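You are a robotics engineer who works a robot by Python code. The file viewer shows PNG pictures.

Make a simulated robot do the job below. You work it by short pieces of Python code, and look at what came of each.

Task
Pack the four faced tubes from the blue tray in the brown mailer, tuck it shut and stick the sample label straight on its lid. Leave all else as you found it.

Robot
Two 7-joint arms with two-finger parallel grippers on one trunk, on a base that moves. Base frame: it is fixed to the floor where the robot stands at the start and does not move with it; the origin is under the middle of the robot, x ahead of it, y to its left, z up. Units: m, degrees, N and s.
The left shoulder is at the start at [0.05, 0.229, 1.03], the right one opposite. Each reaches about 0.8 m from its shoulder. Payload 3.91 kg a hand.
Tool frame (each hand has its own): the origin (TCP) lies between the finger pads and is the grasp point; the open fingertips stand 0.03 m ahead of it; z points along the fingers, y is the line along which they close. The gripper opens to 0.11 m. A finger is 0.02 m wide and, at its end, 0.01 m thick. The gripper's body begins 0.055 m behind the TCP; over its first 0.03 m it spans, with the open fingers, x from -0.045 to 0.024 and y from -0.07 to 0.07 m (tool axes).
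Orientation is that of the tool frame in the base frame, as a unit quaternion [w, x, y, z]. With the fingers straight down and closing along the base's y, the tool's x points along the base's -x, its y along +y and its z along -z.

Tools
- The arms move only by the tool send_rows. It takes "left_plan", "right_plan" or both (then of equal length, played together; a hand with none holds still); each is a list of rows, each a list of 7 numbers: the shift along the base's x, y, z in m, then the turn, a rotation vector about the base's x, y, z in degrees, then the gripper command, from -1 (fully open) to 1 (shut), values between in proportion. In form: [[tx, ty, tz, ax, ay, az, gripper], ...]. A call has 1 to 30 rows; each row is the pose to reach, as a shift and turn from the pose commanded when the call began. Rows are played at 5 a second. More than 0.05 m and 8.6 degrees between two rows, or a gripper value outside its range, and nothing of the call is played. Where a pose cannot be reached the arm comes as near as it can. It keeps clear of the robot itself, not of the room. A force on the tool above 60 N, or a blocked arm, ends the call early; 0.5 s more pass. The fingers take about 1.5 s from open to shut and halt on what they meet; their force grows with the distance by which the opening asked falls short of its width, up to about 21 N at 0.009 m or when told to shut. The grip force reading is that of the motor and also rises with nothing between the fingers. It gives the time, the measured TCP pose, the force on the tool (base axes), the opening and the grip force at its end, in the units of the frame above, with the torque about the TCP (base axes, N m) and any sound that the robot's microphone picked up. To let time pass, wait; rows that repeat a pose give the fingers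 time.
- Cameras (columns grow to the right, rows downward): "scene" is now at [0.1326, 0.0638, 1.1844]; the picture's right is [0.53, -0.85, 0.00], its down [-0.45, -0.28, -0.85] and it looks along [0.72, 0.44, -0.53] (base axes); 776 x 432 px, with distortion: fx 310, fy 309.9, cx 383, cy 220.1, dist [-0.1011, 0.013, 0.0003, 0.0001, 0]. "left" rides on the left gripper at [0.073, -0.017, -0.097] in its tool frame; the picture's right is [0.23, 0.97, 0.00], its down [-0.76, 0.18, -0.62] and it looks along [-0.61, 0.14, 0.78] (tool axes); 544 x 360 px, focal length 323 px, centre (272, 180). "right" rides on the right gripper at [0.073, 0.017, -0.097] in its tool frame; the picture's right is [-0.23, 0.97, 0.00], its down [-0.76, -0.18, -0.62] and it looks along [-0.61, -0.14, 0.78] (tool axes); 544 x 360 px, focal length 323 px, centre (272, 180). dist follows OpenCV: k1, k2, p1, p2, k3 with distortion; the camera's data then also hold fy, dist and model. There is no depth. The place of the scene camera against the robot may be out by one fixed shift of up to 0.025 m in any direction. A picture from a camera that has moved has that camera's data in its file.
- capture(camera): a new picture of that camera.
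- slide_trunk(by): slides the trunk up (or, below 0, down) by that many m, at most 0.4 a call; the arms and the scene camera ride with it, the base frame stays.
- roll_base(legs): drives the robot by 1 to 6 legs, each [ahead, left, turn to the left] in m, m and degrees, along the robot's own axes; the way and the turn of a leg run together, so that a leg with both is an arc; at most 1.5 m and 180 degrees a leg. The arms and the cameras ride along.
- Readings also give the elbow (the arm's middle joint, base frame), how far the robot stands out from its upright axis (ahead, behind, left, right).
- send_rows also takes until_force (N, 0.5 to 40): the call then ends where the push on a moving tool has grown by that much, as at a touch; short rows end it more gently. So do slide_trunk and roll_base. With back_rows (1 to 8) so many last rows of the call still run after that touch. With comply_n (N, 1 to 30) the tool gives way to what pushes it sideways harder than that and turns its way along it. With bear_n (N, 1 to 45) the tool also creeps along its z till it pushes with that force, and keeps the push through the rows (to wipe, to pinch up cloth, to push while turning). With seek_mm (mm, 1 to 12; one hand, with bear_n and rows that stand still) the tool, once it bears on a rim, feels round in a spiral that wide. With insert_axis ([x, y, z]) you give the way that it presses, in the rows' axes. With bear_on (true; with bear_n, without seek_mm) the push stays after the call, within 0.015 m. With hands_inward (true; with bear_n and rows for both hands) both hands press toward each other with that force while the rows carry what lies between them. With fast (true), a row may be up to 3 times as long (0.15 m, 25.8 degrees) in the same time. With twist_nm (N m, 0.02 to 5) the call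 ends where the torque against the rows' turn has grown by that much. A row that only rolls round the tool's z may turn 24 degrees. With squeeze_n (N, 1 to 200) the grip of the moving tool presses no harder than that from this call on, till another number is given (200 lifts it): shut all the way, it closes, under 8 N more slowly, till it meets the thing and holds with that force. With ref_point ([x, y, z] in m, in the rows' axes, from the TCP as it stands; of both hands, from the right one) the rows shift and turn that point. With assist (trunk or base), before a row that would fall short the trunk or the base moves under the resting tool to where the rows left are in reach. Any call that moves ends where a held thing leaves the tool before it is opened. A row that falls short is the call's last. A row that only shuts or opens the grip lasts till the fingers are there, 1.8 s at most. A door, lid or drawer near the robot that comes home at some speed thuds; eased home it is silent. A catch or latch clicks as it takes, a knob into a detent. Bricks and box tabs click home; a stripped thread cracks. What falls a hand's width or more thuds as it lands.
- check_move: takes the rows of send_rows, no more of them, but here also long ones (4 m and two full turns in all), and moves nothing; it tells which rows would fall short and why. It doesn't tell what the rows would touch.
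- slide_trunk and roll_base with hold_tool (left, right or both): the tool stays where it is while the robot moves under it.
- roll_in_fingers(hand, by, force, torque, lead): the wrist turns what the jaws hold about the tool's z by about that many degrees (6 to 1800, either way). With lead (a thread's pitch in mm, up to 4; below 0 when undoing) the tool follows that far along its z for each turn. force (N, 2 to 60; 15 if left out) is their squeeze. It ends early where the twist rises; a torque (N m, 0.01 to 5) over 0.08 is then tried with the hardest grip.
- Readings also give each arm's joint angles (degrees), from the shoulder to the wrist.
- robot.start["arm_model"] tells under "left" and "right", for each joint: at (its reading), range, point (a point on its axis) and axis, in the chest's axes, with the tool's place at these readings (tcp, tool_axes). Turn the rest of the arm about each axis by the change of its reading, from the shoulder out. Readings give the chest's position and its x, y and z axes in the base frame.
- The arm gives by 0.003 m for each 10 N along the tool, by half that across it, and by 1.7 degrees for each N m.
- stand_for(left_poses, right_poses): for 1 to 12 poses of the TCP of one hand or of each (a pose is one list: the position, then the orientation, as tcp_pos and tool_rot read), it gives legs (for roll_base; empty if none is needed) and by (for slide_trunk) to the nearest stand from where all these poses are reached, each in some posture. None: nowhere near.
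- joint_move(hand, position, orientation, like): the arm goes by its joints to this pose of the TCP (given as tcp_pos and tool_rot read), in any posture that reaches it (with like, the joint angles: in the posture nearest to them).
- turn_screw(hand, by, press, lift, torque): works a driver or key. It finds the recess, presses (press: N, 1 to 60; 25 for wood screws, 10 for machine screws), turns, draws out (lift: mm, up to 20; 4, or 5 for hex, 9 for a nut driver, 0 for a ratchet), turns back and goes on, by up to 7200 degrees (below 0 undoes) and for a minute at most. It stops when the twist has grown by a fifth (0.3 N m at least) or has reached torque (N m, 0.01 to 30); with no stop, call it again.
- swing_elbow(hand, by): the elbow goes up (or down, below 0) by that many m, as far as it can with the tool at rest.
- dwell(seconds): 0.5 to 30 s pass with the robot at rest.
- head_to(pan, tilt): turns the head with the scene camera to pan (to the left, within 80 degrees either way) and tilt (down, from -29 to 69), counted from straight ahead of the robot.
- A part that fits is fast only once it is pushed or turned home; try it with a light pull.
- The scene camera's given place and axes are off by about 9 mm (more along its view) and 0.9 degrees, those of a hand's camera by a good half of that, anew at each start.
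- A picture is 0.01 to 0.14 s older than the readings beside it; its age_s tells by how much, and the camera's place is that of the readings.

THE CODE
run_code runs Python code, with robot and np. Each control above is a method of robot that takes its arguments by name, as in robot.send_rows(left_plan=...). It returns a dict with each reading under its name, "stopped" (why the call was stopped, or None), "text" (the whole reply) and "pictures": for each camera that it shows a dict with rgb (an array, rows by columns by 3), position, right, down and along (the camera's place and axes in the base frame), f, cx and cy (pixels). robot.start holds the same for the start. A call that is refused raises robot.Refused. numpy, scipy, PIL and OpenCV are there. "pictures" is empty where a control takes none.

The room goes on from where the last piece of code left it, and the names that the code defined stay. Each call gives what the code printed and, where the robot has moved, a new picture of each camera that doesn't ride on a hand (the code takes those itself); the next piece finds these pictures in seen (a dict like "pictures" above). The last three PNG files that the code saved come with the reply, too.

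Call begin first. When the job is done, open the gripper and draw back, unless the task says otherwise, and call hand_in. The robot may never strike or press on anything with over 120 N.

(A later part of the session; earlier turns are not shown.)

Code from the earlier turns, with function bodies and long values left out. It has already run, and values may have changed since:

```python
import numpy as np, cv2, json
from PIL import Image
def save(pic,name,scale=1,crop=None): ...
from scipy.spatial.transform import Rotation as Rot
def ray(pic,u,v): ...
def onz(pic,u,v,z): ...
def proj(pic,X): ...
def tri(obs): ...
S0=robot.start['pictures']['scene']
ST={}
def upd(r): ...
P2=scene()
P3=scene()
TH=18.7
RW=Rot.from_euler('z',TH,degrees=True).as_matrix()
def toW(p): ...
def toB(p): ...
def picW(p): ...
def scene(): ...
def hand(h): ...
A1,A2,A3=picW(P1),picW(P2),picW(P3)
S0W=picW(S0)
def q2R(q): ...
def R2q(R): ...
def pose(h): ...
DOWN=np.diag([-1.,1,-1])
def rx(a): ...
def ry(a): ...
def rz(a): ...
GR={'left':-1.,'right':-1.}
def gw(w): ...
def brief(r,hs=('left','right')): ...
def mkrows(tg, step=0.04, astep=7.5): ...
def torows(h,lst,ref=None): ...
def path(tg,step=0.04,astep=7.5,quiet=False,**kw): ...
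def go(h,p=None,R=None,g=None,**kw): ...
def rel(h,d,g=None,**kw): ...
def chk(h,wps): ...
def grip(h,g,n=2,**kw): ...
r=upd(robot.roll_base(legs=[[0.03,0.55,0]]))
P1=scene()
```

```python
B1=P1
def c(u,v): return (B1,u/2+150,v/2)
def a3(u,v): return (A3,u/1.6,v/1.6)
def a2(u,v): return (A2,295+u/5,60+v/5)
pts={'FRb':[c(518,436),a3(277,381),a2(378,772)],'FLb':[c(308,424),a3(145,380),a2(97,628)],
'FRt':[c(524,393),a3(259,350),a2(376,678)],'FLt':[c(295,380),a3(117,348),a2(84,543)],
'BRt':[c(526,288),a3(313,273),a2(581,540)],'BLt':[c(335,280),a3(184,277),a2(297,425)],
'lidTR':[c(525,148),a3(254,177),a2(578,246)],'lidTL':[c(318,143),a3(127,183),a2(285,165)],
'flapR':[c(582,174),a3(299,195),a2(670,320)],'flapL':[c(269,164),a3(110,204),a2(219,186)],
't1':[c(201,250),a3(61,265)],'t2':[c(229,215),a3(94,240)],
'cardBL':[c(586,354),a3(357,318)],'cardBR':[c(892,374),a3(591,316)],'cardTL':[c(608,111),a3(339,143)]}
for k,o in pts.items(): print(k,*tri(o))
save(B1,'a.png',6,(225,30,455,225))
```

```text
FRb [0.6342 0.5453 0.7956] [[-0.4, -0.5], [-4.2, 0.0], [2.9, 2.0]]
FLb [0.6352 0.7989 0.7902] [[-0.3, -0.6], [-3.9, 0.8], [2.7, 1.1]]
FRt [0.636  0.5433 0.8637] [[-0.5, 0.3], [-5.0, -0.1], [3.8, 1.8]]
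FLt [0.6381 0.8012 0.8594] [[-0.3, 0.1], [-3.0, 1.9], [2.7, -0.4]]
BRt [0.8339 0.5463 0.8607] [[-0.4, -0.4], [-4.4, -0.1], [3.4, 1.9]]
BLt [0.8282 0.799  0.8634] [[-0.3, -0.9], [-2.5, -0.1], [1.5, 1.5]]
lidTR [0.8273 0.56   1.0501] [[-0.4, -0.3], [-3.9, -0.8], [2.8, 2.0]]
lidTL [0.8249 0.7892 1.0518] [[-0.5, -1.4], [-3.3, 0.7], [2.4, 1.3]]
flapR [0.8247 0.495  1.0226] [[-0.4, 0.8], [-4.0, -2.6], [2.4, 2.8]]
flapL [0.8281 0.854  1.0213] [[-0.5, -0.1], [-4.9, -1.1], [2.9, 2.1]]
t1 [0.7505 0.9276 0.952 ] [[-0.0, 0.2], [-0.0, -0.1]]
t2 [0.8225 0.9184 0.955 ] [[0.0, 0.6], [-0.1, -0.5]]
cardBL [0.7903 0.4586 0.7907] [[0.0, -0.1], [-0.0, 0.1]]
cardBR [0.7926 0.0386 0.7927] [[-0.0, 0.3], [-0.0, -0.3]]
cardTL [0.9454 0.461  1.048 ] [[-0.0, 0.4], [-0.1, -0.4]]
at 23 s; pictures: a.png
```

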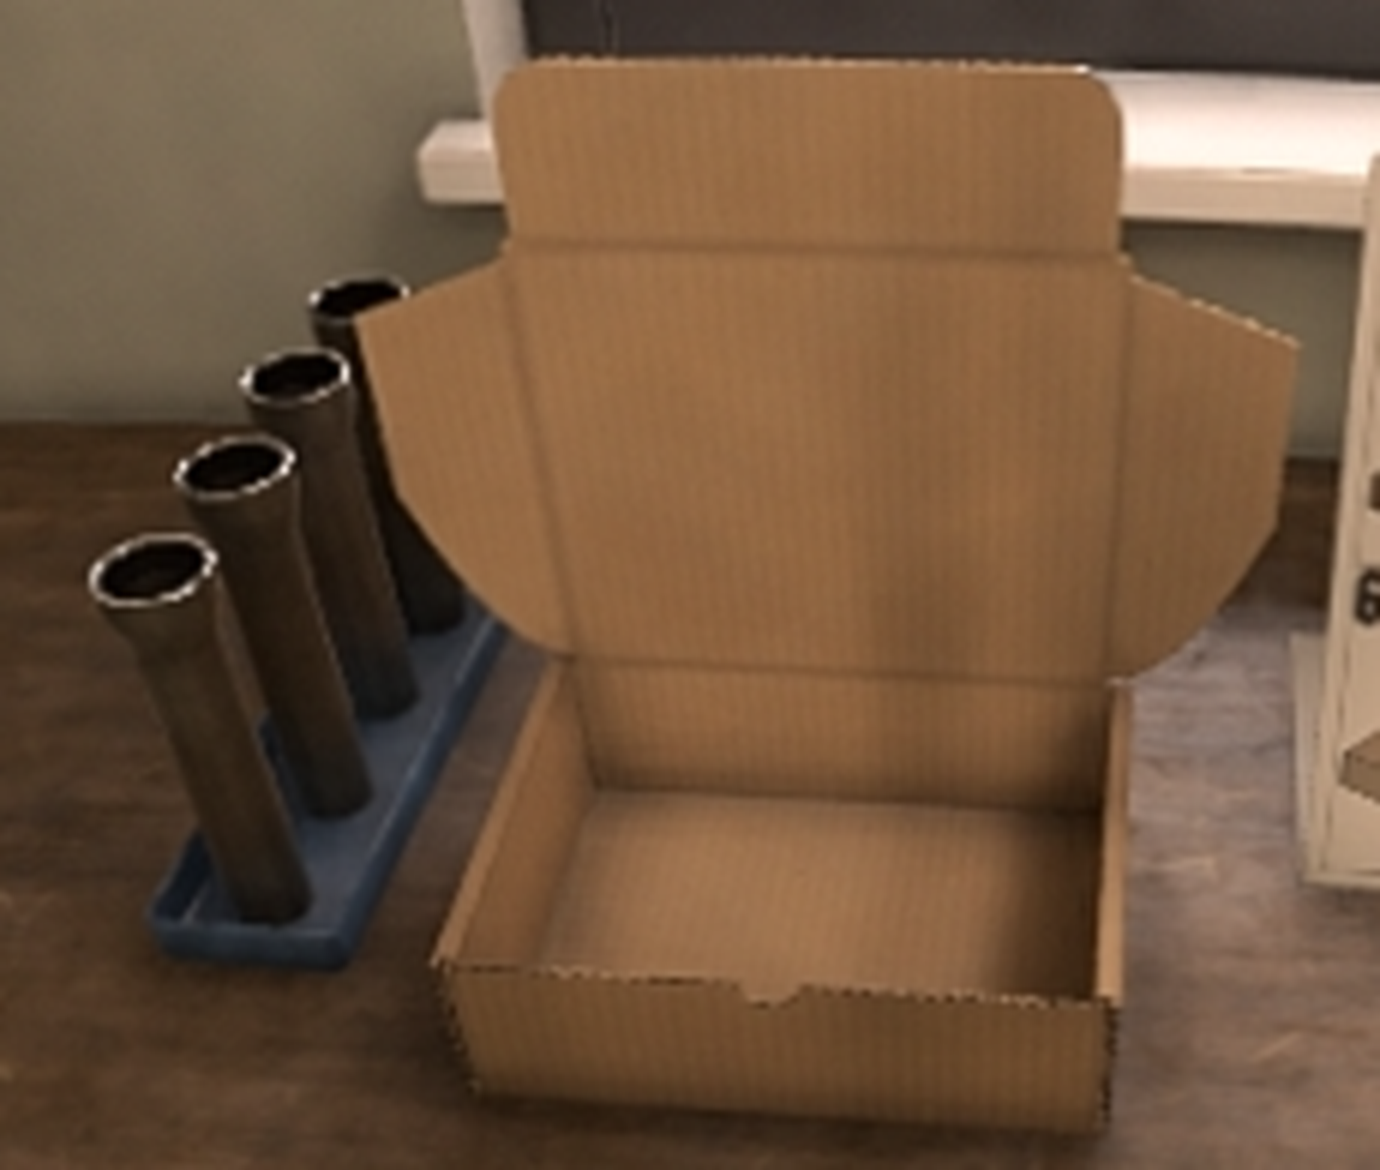

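```python
AM=robot.start['arm_model']
def fk(h,q,full=False):
    m=AM[h];R=np.eye(3);t=np.zeros(3);pts=[]
    for i in range(7):
        a=np.array(m['axis'][i]);a=a/np.linalg.norm(a);p=np.array(m['point'][i])
        pts.append(R@p+t)
        Ri=Rot.from_rotvec(a*np.radians(q[i]-m['at'][i])).as_matrix()
        t=t+R@(p-Ri@p);R=R@Ri
    P=R@np.array(m['tcp'])+t;Rt=R@np.array(m['tool_axes']).T
    Rc=RW.T@np.array(ST['chest axes']).T;pc=toW(ST['chest position'])
    if full: return Rc@P+pc,Rc@Rt,np.array([Rc@x+pc for x in pts])
    return Rc@P+pc,Rc@Rt
for h in('left','right'): print(fk(h,ST[h+'_joint angles'])[0],pose(h)[0])
def Rup(pitch,yaw=0):  # camera on the upper/far side
    a=np.radians(pitch);z=np.array([np.cos(a),0,-np.sin(a)]);x=np.array([np.sin(a),0,np.cos(a)])
    return rz(yaw)@np.stack([x,np.cross(z,x),z],1)
def Rdn(pitch,yaw=0): return Rup(pitch,yaw)@rz(180)
r=upd(robot.roll_base(legs=[[0.17,0.07,-0.4]]));brief(r)
chk('left',[([0.5,0.9,1.25],rz(-90)@DOWN),([0.5,0.9,1.25],Rup(90)),([0.58,0.92,1.1],Rup(20))])
chk('left',[([0.5,0.9,1.25],rz(90)@DOWN),([0.5,0.9,1.25],Rup(90)),([0.58,0.92,1.1],Rup(20))])
```

```text
[0.2902 0.8753 1.2615] [0.2908 0.8753 1.2622]
[0.3797 0.3051 1.2595] [0.3796 0.3029 1.2594]
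t=25.0 stopped=None
 left: pW=[0.4627 0.9444 1.2616] z=[ 0.  0. -1.] y=[0.003 1.    0.   ] F=[ 0.2 -0.2  0.2] T=[-0.03 -0.02  0.03] w=0.11 g=0.1
     j=[12.7, 116.8, 23.1, 123.8, -46.9, 102.0, -138.9] el=[0.235 1.125 1.376]
 right: pW=[0.5473 0.3726 1.2605] z=[ 0.  0. -1.] y=[0.001 1.    0.   ] F=[ 0.5  0.3 -0.5] T=[ 0.02 -0.02 -0.02] w=0.1098 g=0.1
     j=[124.4, 57.9, -87.6, 112.3, -59.6, 111.1, -119.4] el=[0.398 0.142 1.33 ]
 chestW=[0.199 0.622 1.23 ] head=0.0
left hand would fall short: row 1, 2, 3 (row 1: joint 6, 7 at its end (1 is at the shoulder); short by 0.024 m and 38.0 degrees; the last pose is in reach with the trunk moved by -0.25 m; with assist the robot looks for a place from which the rows are in reach)
left hand would fall short: row 2, 3 (row 2: joint 6, 7 at its end (1 is at the shoulder); short by 0.002 m and 124.0 degrees; the last pose is in reach with the trunk moved by -0.25 m; with assist the robot looks for a place from which the rows are in reach)
at 25 s; pictures: scene
```

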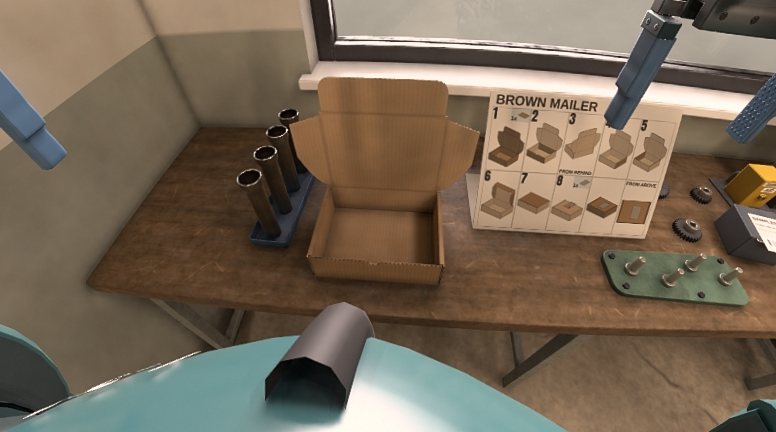

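```python
from scipy.optimize import least_squares
def fkc(h,q):
    m=AM[h];R=np.eye(3);t=np.zeros(3);pts=[];axs=[]
    for i in range(7):
        a=AX[h][i];p=PT[h][i]
        pts.append(R@p+t);axs.append(R@a)
        th=np.radians(q[i]-m['at'][i]);K=KK[h][i];Ri=np.eye(3)+np.sin(th)*K+(1-np.cos(th))*K@K
        t=t+R@(p-Ri@p);R=R@Ri
    return R@np.array(m['tcp'])+t,R@TA[h],np.array(pts),np.array(axs)
AX={h:[np.array(a)/np.linalg.norm(a) for a in AM[h]['axis']] for h in AM};PT={h:np.array(AM[h]['point']) for h in AM}
KK={h:[np.array([[0,-a[2],a[1]],[a[2],0,-a[0]],[-a[1],a[0],0]]) for a in AX[h]] for h in AM}
TA={h:Rot.from_matrix(np.array(AM[h]['tool_axes']).T).as_matrix() for h in AM}
RG=np.array(AM['left']['range'])
def chest():
    return toW(ST['chest position']),RW.T@np.array(ST['chest axes']).T
def ik(h,p,R,q0,ch=None,it=60,center=0.0):
    pc,Rc=chest() if ch is None else (np.array(ch[:3],float),rz(ch[3] if len(ch)>3 else 0))
    pl=Rc.T@(np.array(p)-pc);Rl=Rc.T@R;q=np.array(q0,float)
    mid=RG.mean(1);hw=(RG[:,1]-RG[:,0])/2
    for k in range(it):
        P,Rt,pts,axs=fkc(h,q)
        e=np.r_[pl-P,0.3*Rot.from_matrix(Rl@Rt.T).as_rotvec()]
        if np.linalg.norm(e)<2e-4 and (center==0 or k>it*0.6): break
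        J=np.r_[np.cross(axs,P-pts).T,0.3*axs.T]
        Ji=J.T@np.linalg.inv(J@J.T+1e-4*np.eye(6))
        dq=np.degrees(Ji@e)
        if center and k<it*0.6:
            x=(q-mid)/hw;dq+=-center*(np.eye(7)-Ji@J)@(x**7)*20
        dq*=min(1,20/max(1e-9,abs(dq).max()))
        q=np.clip(q+dq,RG[:,0],RG[:,1])
    P,Rt,pts,axs=fkc(h,q)
    err=np.linalg.norm(np.r_[pl-P,0.3*Rot.from_matrix(Rl@Rt.T).as_rotvec()])
    return q,err,pts@Rc.T+pc
def marg(q): return float(np.minimum(q-RG[:,0],RG[:,1]-q).min())
rng=np.random.default_rng(0)
def iks(h,p,R,ch=None,n=25,show=5):
    sols=[]
    for i in range(n):
        q,e,pts=ik(h,p,R,rng.uniform(RG[:,0],RG[:,1])*0.8,ch,center=1)
        if e<1e-3 and not any(abs(q-s[0]).max()<25 for s in sols): sols.append((q,pts))
    sols.sort(key=lambda s:-marg(s[0]))
    for q,pts in sols[:show]: print('   ',q.round(0),'marg',round(marg(q)),'el',pts[3].round(2))
    return sols
import time;t0=time.time()
for cz in (1.23,1.1,1.0):
  print('chest',cz)
  ch=[0.2,0.622,cz]
  for nm,p,R in [('pick1',[0.74,0.925,0.885],Rup(10,-15)),('pick4',[0.95,0.91,0.885],Rup(10,-15)),('placeL',[0.73,0.745,0.83],Rdn(85)),('placeR',[0.73,0.595,0.83],Rdn(85))]:
    print(nm);iks('left',p,R,ch,n=12,show=3)
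print(time.time()-t0)
```

```text
chest 1.23
pick1
    [   1.   39.  -19.   91.  -28.   -1. -114.] marg 53 el [0.27 1.04 0.98]
    [ 44.  60. -90.  91. -71. -36. -36.] marg 53 el [0.37 1.11 1.11]
    [ 24.  57. -61.  91. -77. -25. -42.] marg 53 el [0.33 1.1  1.07]
pick4
placeL
    [ 63.  23. -86.  71.  64. -73.  51.] marg 42 el [0.51 0.95 1.1 ]
    [ 44.  16. -51.  71.  39. -88.  38.] marg 27 el [0.47 0.92 1.02]
placeR
    [  71.   -3. -102.   50.   78.  -67.   58.] marg 20 el [0.54 0.82 1.13]
    [ 47. -10. -47.  50.  24. -87.  41.] marg 13 el [0.48 0.79 1.03]
chest 1.1
pick1
    [ 56.  73. -85. 111. -42. -28. -61.] marg 33 el [0.34 1.14 1.04]
    [   1.   26.    5.  111. -134.   34.  -17.] marg 30 el [0.27 0.99 0.82]
    [ 61.  73. -91. 111. 137.  29. 122.] marg 27 el [0.35 1.14 1.05]
pick4
    [ 70.  38. -90.  54. -79.  -9. -16.] marg 52 el [0.49 1.03 1.01]
    [ 56.  34. -56.  54. -99.   4. -21.] marg 52 el [0.48 1.01 0.96]
    [  47.   26.  -29.   54. -107.   16.  -36.] marg 49 el [0.47 0.98 0.92]
placeL
    [  86.   28.  -99.   83.  -96.   76. -123.] marg 39 el [0.53 0.98 1.08]
    [  43.    6.  -27.   83.   23. -115.   29.] marg 0 el [0.48 0.87 0.89]
placeR
    [  80.    3.  -91.   65. -103.   83. -117.] marg 26 el [0.56 0.85 1.05]
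    [ 68.   1. -69.  65.  57. -95.  57.] marg 20 el [0.54 0.84 0.99]
    [  54.   -8.  -43.   65.   28. -106.   45.] marg 9 el [0.51 0.79 0.93]
chest 1.0
pick1
    [ 52.  78. -64. 119.  -3. -25. -96.] marg 25 el [0.32 1.15 0.96]
    [  25.   72.  -33.  119.   12.  -26. -117.] marg 25 el [0.31 1.14 0.91]
    [-42. 122.  12. 119. -38. -39. -34.] marg 24 el [0.38 1.11 1.11]
pick4
    [  80.   43.  -89.   65.   14.   -7. -107.] marg 58 el [0.49 1.05 0.96]
    [ 84.  43. -96.  65.  -7.  -7. -81.] marg 51 el [0.49 1.05 0.97]
    [  54.   32.  -33.   65. -126.   25.   -8.] marg 38 el [0.48 1.   0.86]
placeL
    [ 98.  29. -99.  85.  94. -83.  56.] marg 32 el [0.53 0.98 1.04]
    [  95.   29.  -94.   85.  -90.   86. -124.] marg 29 el [0.53 0.98 1.02]
placeR
    [  96.    4.  -96.   67.  -87.   85. -117.] marg 27 el [0.56 0.85 1.03]
    [ 93.   4. -91.  67.  89. -88.  63.] marg 27 el [0.56 0.85 1.02]
    [  73.   -1.  -59.   67.   56. -108.   57.] marg 7 el [0.55 0.83 0.92]
1.8299555778503418
at 25 s; pictures: none, as the robot has not moved
```

```python
def jm(h,p,R,like=None):
    kw={} if like is None else {'like':[float(x) for x in like]}
    r=upd(robot.joint_move(hand=h,position=[float(x) for x in toB(p)],orientation=R2q(RW@R),**kw));brief(r,[h]);return r
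r=upd(robot.slide_trunk(by=-0.11))
p=[0.62,0.93,1.05];R=Rup(15,-10)
s=iks('left',p,R)
q,e,_=ik('left',p,R,[50,90,-70,125,-40,-30,-70],center=0.3);print(q,e,_[3])
```

```text
[ 51.2966 101.5415 -60.3306 144.       8.0901 -35.0681 -92.6566] 0.009649460114904779 [0.2194 1.1588 1.156 ]
at 27 s; pictures: scene
```

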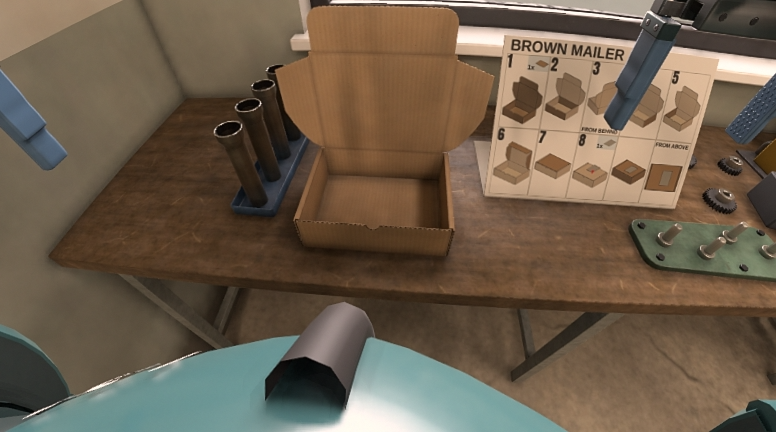

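```python
def fkW(h,q):
    pc,Rc=chest();P,R,pts,_=fkc(h,q);return Rc@P+pc,Rc@R,pts@Rc.T+pc
p=[0.65,0.95,1.0];R=Rup(25,-10)
s=iks('left',p,R)
q,e,_=ik('left',p,R,[50,90,-70,125,-40,-30,-70],center=0.3);print(q,e,_[3])
q0=np.array(ST['left_joint angles'])
for t in np.linspace(0,1,9):
    P,Rt,pts=fkW('left',q0+(q-q0)*t);print(P.round(3),Rt[:,2].round(2),pts[3].round(2))
```

```text
[  94.   94. -103.  135.   29.  -35. -117.] marg 9 el [0.24 1.16 1.12]
    [ -31.   79.   26.  135.   35.  -40. -130.] marg 9 el [0.24 1.16 1.07]
    [  22.   -5.   35.  135.   28. -100.  149.] marg 9 el [0.38 0.83 0.84]
    [ -9. 119. -16. 135. -10. -30. -58.] marg 9 el [0.29 1.13 1.26]
    [  60.   95.  -71.  135.   26.  -34. -112.] marg 9 el [0.25 1.16 1.13]
[  48.9266   95.0327  -59.9388  135.4131   25.1089  -33.7559 -110.6884] 6.884018919081577e-08 [0.2474 1.1619 1.1343]
[0.462 0.944 1.152] [-0.  0. -1.] [0.23 1.12 1.27]
[0.478 0.899 1.134] [ 0.04 -0.35 -0.93] [0.23 1.13 1.25]
[0.5   0.86  1.137] [ 0.12 -0.65 -0.75] [0.22 1.14 1.23]
[0.53  0.839 1.15 ] [ 0.25 -0.83 -0.5 ] [0.22 1.15 1.22]
[0.567 0.839 1.161] [ 0.43 -0.86 -0.26] [0.22 1.15 1.2 ]
[0.607 0.858 1.157] [ 0.63 -0.77 -0.1 ] [0.23 1.16 1.18]
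[0.64  0.889 1.127] [ 0.81 -0.58 -0.08] [0.23 1.16 1.16]
[0.657 0.923 1.072] [ 0.91 -0.36 -0.2 ] [0.24 1.16 1.15]
[0.65 0.95 1.  ] [ 0.89 -0.16 -0.42] [0.25 1.16 1.13]
at 27 s; pictures: none, as the robot has not moved
```

```python
jm('left',p,R,q)
H1=hand('left');save(H1,'a.png',2)
go('left',[0.68,1.03,1.0],Rup(25,-35))
H2=hand('left');save(H2,'b.png',2)
go('left',[0.64,0.84,1.0],Rup(35,-10))
H3=hand('left');save(H3,'c.png',2)
```

```text
t=30.5 stopped=None
 left: pW=[0.6501 0.949  0.9989] z=[ 0.895 -0.153 -0.42 ] y=[-0.17  -0.986 -0.002] F=[ 0.   0.1 -0.1] T=[-0.01  0.01  0.  ] w=0.11 g=0.0
     j=[38.7, 96.1, -49.9, 135.8, 24.3, -33.3, -108.7] el=[0.246 1.164 1.138]
 chestW=[0.198 0.623 1.117] head=0.0
t=32.1 stopped=None
 left: pW=[0.68   1.0308 1.0017] z=[ 0.74  -0.522 -0.423] y=[-0.574 -0.819  0.007] F=[-0.2  0.2  0.1] T=[-0.01 -0.02  0.02] w=0.11 g=0.0
     j=[-15.7, 125.6, -23.4, 104.8, 52.4, 34.8, -130.0] el=[0.312 1.107 1.278]
 left joints allow a turn about the tool's z of: [100.0, -310.0]
 chestW=[0.198 0.623 1.116] head=0.0
t=33.8 stopped=None
 left: pW=[0.6402 0.8403 1.0003] z=[ 0.809 -0.147 -0.569] y=[-0.179 -0.984  0.   ] F=[-0.5  0.4 -0.3] T=[-0.02  0.01 -0.02] w=0.11 g=0.0
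     j=[32.7, 57.3, -28.6, 141.6, 35.2, -80.6, -131.2] el=[0.358 1.107 0.982]
 left joints allow a turn about the tool's z of: [50.0, -190.0]
 chestW=[0.199 0.625 1.119] head=0.0
at 34 s; pictures: scene, a.png, b.png, c.png
```

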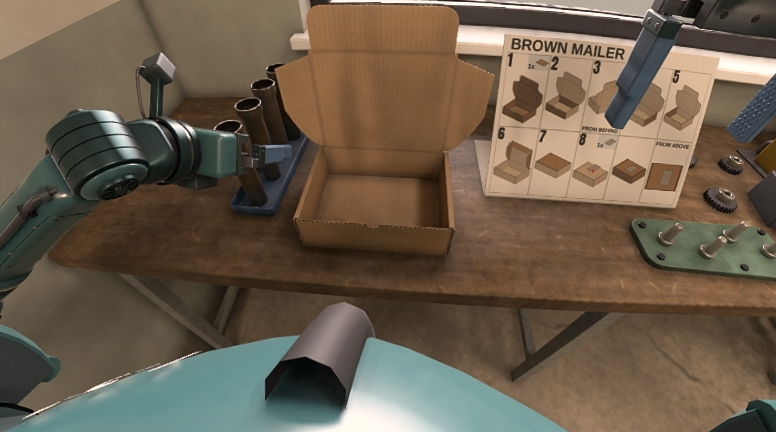

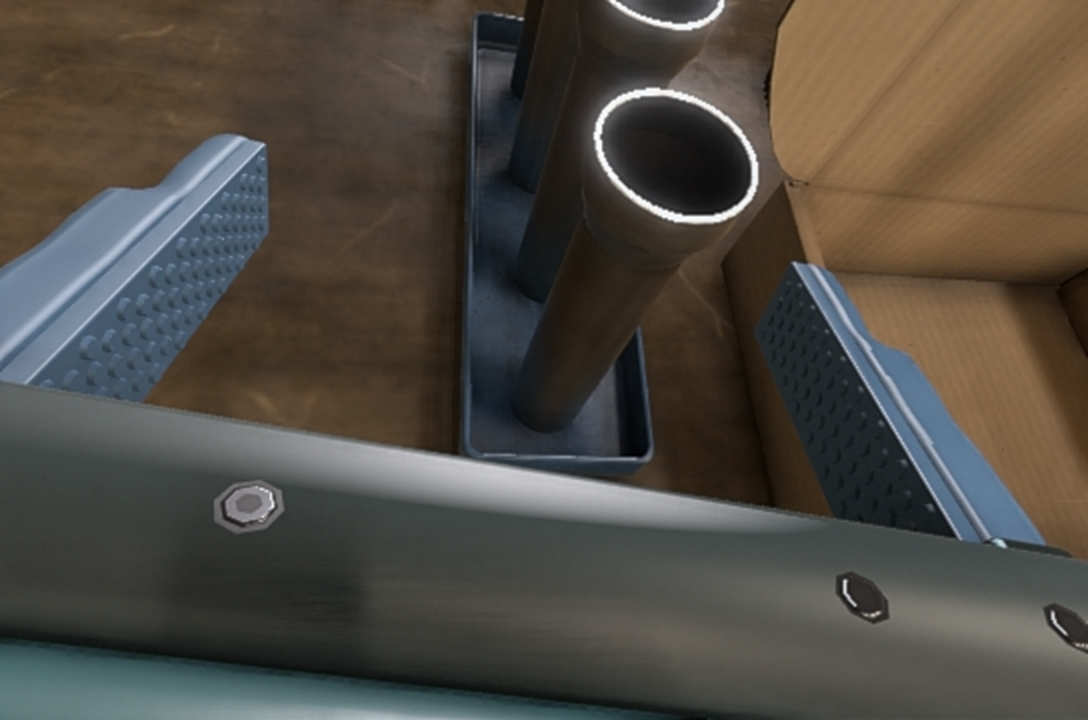

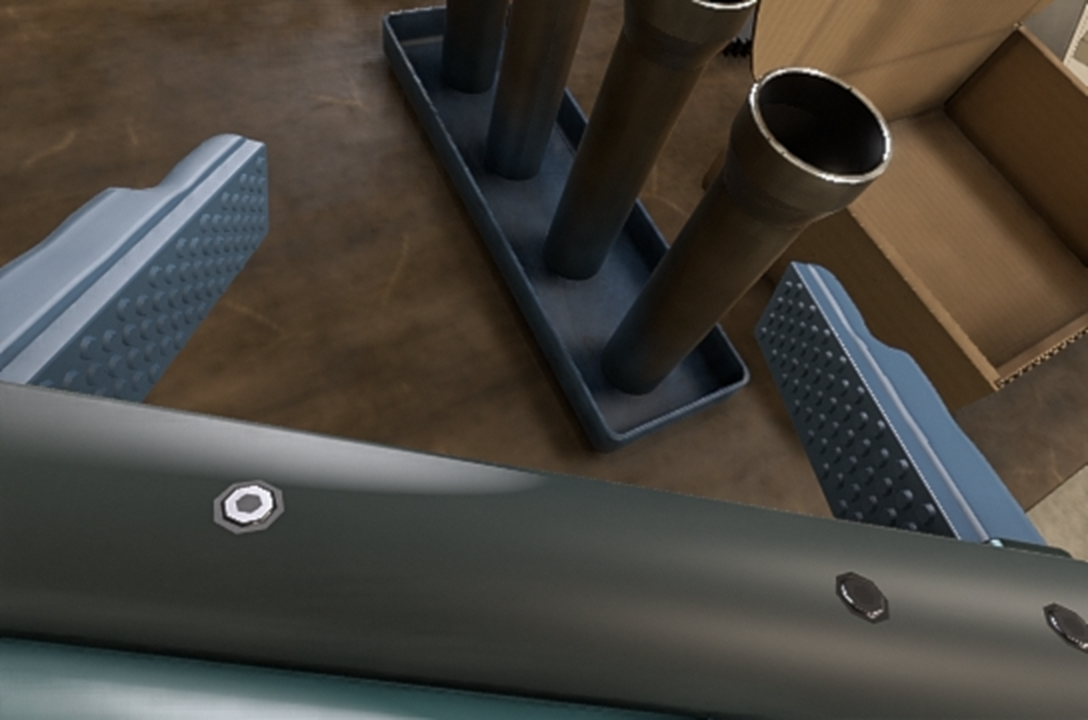

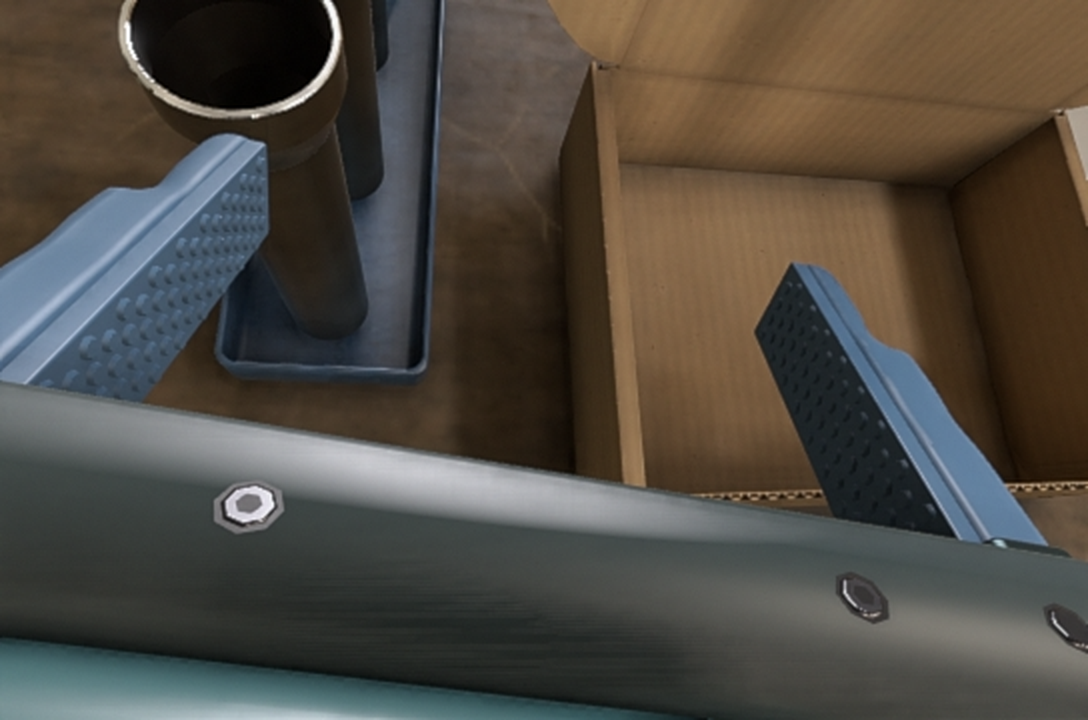

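```python
def h(p,u,v,s=2): return (p,(u+0.5)/s-0.5,(v+0.5)/s-0.5)
print('BLt',tri([h(H1,789,183),h(H3,594,63)]))
print('BRt',tri([h(H2,1019,28),h(H3,1058,114)]))
print('BR floor',tri([h(H1,1057,288),h(H2,945,107),h(H3,950,188)]))
def rimpts(pic,box,th=190):
    im=pic['rgb'].astype(float).mean(2);x0,y0,x1,y1=box
    ys,xs=np.nonzero(im[y0:y1,x0:x1]>th);return np.c_[xs+x0,ys+y0]
ob=[(H1,rimpts(H1,(292,40,385,116))),(H2,rimpts(H2,(372,30,448,95),170)),(H3,rimpts(H3,(55,0,175,62),170))]
def res(x):
    o=[]
    for pic,uv in ob:
        P=np.array([onz(pic,u,v,x[2]) for u,v in uv[::3]]);o+=list(np.hypot(P[:,0]-x[0],P[:,1]-x[1])-x[3])
    return np.array(o)
s=least_squares(res,[0.75,0.925,0.955,0.02],loss='soft_l1',f_scale=0.001);print(s.x,np.std(s.fun))
T1=s.x
print('tray FR top',tri([h(H1,647,458),h(H2,746,381),h(H3,423,370)]))
print('tray FL top',tri([h(H1,468,454),h(H2,613,439),h(H3,222,361)]))
print('tray BL top',tri([h(H1,478,15),h(H2,386,15)]))
for nm,o in [('b1',[h(H1,546,403),h(H2,632,365),h(H3,331,308)]),('b2',[h(H1,543,278),h(H2,574,252)]),('b3',[h(H1,535,170),h(H2,514,156)]),('b4',[h(H1,533,80),h(H2,468,72)])]: print(nm,tri(o))
def draw(pic,polys,name,s=2,crop=None):
    im=cv2.resize(np.ascontiguousarray(pic['rgb']),None,fx=s,fy=s,interpolation=cv2.INTER_CUBIC)
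    for P in polys:
        uv=(proj(pic,np.array(P))+0.5)*s-0.5
        if len(uv)==1: cv2.circle(im,tuple(int(round(x)) for x in uv[0]),3,(255,0,0),1,cv2.LINE_AA)
        else: cv2.polylines(im,[np.round(uv*8).astype(np.int32)],False,(0,255,0),1,cv2.LINE_AA,3)
    if crop: im=im[crop[1]*s:crop[3]*s,crop[0]*s:crop[2]*s]
    Image.fromarray(im).save(name)
def circ(x,y,z,r): a=np.linspace(0,2*np.pi,40);return np.c_[x+r*np.cos(a),y+r*np.sin(a),z+0*a]
for pic,nm in((H1,'a.png'),(H2,'b.png'),(H3,'c.png')):
    draw(pic,[circ(*T1),circ(T1[0],T1[1],0.797,0.016),circ(T1[0],T1[1],0.88,0.016)],nm)
```

```text
BLt (array([0.8064, 0.787 , 0.8864]), [[0.1, -1.2], [-0.0, 1.5]])
BRt (array([0.808 , 0.5324, 0.8794]), [[0.3, -1.3], [-0.9, 1.6]])
BR floor (array([0.8041, 0.5366, 0.8107]), [[-0.4, -0.6], [0.3, -0.7], [-0.2, 1.4]])
[0.7193 0.9038 0.9857 0.0222] 0.0007431228790356833
tray FR top (array([0.6813, 0.8606, 0.8283]), [[-0.1, -0.1], [-0.2, -1.0], [-0.2, 1.2]])
tray FL top (array([0.6847, 0.9453, 0.8295]), [[0.1, -1.1], [-0.1, -0.2], [-0.1, 1.4]])
tray BL top (array([0.9809, 0.9309, 0.8269]), [[0.3, -0.8], [0.0, 0.8]])
b1 (array([0.7176, 0.9037, 0.81  ]), [[-0.7, -1.3], [0.5, 0.5], [0.6, 0.6]])
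b2 (array([0.7919, 0.8986, 0.8114]), [[0.5, -1.2], [-0.0, 1.2]])
b3 (array([0.8663, 0.8987, 0.8133]), [[0.1, -0.3], [-0.0, 0.3]])
b4 (array([0.9331, 0.8971, 0.8196]), [[-0.3, 0.8], [0.1, -0.9]])
at 34 s; pictures: a.png, b.png, c.png
```

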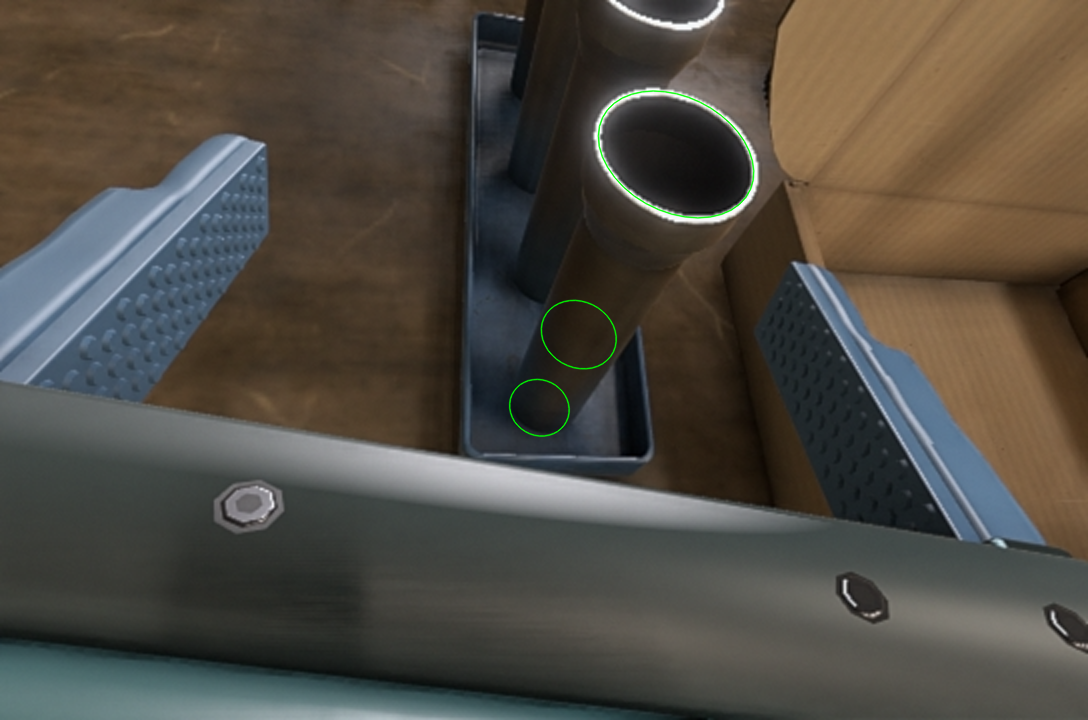

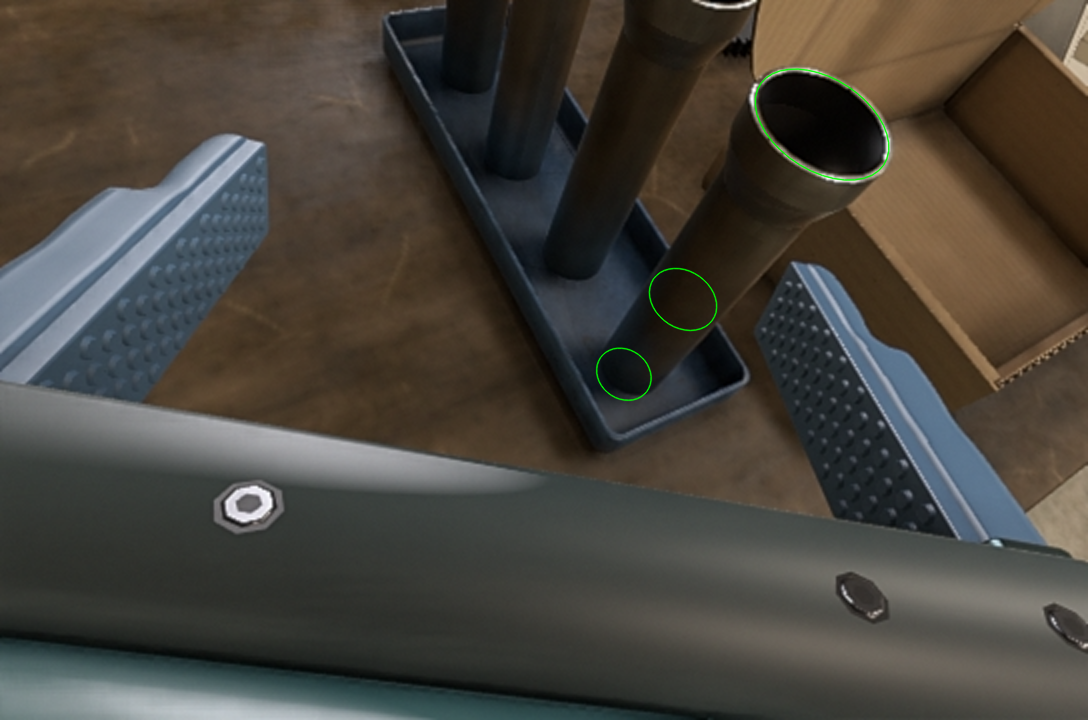

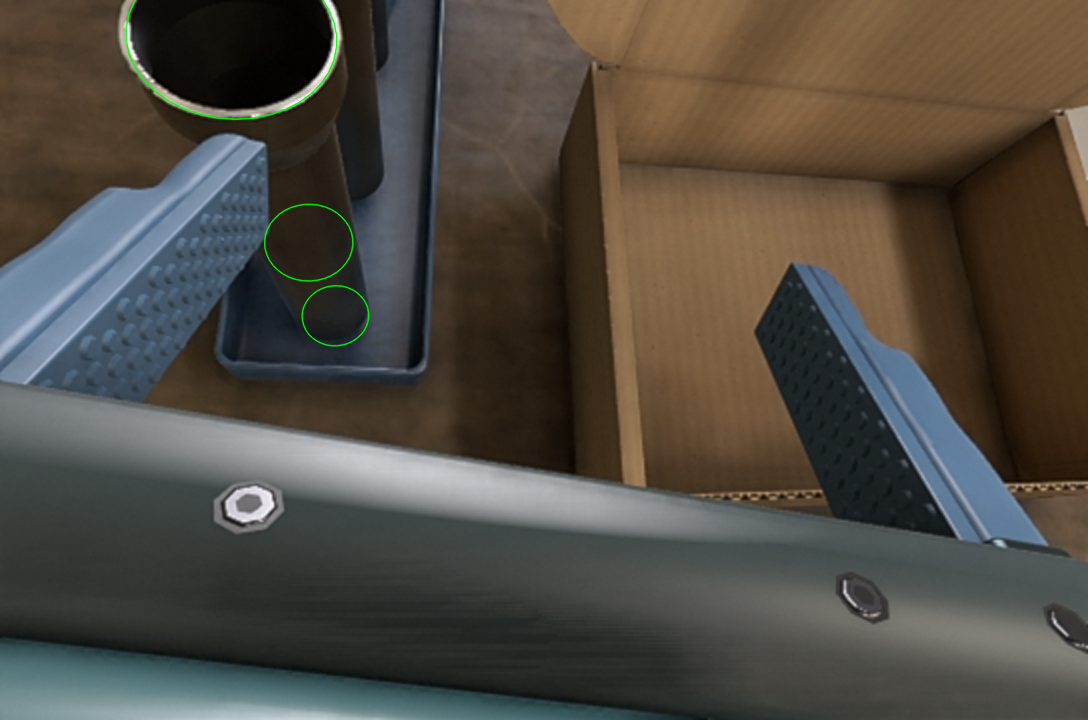

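```python
def handv(hn):
    p=hand(hn);p['tp'],p['tR']=pose(hn);p['h']=hn;return p
V=[]
path({'left':[([0.64,0.82,1.06],Rup(45,-10),None),([0.66,0.68,1.05],Rup(55,-20),None)]});V.append(handv('left'))
print(chk('left',[([0.68,0.70,1.07],Rup(90,0)),([0.68,0.74,1.07],Rup(90,90))])['text'][:0])
print(chk('left',[([0.68,0.70,1.07],Rup(90,0)),([0.68,0.62,1.07],Rup(90,-90))])['text'][:0])
save(V[-1],'a.png',2)
```

```text
t=35.5 stopped=None
 left: pW=[0.6594 0.679  1.0477] z=[ 0.53  -0.187 -0.827] y=[-0.342 -0.94  -0.007] F=[-0.3 -0.3  0. ] T=[ 0.   -0.02  0.01] w=0.11 g=0.1
     j=[78.9, 28.3, -60.1, 117.7, 60.5, -100.0, -123.0] el=[0.527 0.983 1.071]
 left joints allow a turn about the tool's z of: [50.0, -300.0]
 chestW=[0.198 0.623 1.115] head=0.0
every row is in reach

left hand would fall short: row 2 (row 2: joint 7 at its end (1 is at the shoulder); short by 0.027 m and 30.0 degrees; another posture of the arm reaches the last pose; with assist the robot looks for a place from which the rows are in reach)
at 35 s; pictures: scene, a.png
```

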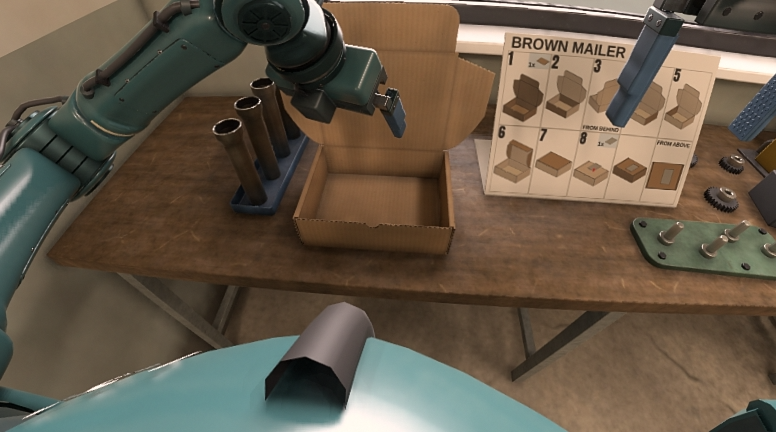

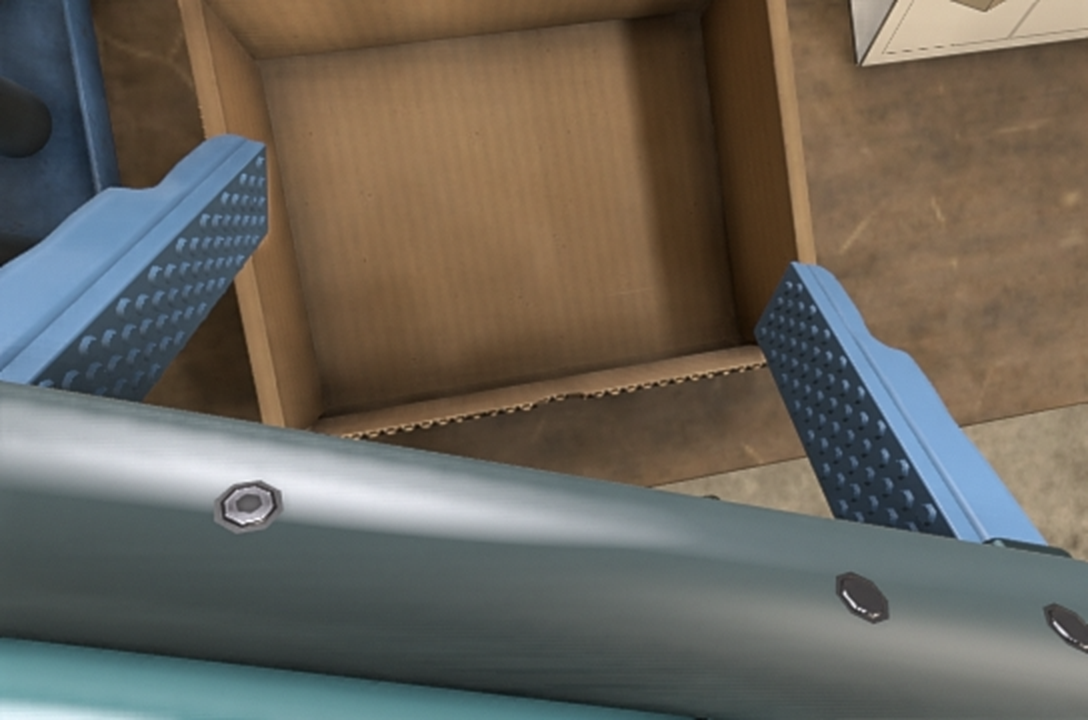

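```python
path({'left':[([0.66,0.70,1.07],Rup(90,0),None),([0.69,0.74,1.08],Rup(90,80),None)]});V.append(handv('left'));save(V[-1],'a.png',2)
path({'left':[([0.62,0.68,1.08],Rup(90,170),None)]});V.append(handv('left'));save(V[-1],'b.png',2)
path({'left':[([0.64,0.62,1.05],Rup(90,235),None)]});V.append(handv('left'));save(V[-1],'c.png',2)
```

```text
t=39.3 stopped=None
 left: pW=[0.6902 0.7416 1.0811] z=[-0.001  0.009 -1.   ] y=[ 0.985 -0.17  -0.002] F=[-0.3 -0.5 -0.2] T=[-0.03  0.02  0.01] w=0.11 g=0.0
     j=[107.5, 27.5, -86.9, 83.5, 104.1, -103.1, -41.7] el=[0.521 0.977 1.201]
 left joints allow a turn about the tool's z of: [130.0, -220.0]
 chestW=[0.199 0.623 1.114] head=0.0
t=42.1 stopped=None
 left: pW=[0.6189 0.6789 1.0804] z=[ 0.005  0.011 -1.   ] y=[0.177 0.984 0.012] F=[-0.5 -0.5  0.6] T=[ 0.02  0.   -0.02] w=0.11 g=0.0
     j=[114.9, 23.7, -92.9, 96.4, 113.1, -95.0, 63.0] el=[0.513 0.961 1.238]
 left joints allow a turn about the tool's z of: [240.0, -140.0]
 chestW=[0.199 0.622 1.116] head=0.0
t=44.4 stopped=None
 left: pW=[0.6411 0.6204 1.0491] z=[ 0.009 -0.001 -1.   ] y=[-0.824  0.567 -0.008] F=[ 0.7  0.2 -0.7] T=[-0.02 -0.    0.  ] w=0.11 g=0.1
     j=[116.6, 12.3, -101.9, 86.8, 115.9, -86.0, 126.3] el=[0.524 0.9   1.249]
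 left joints allow a turn about the tool's z of: [300.0, -70.0]
 chestW=[0.2   0.622 1.118] head=0.0
at 44 s; pictures: scene, a.png, b.png, c.png
```

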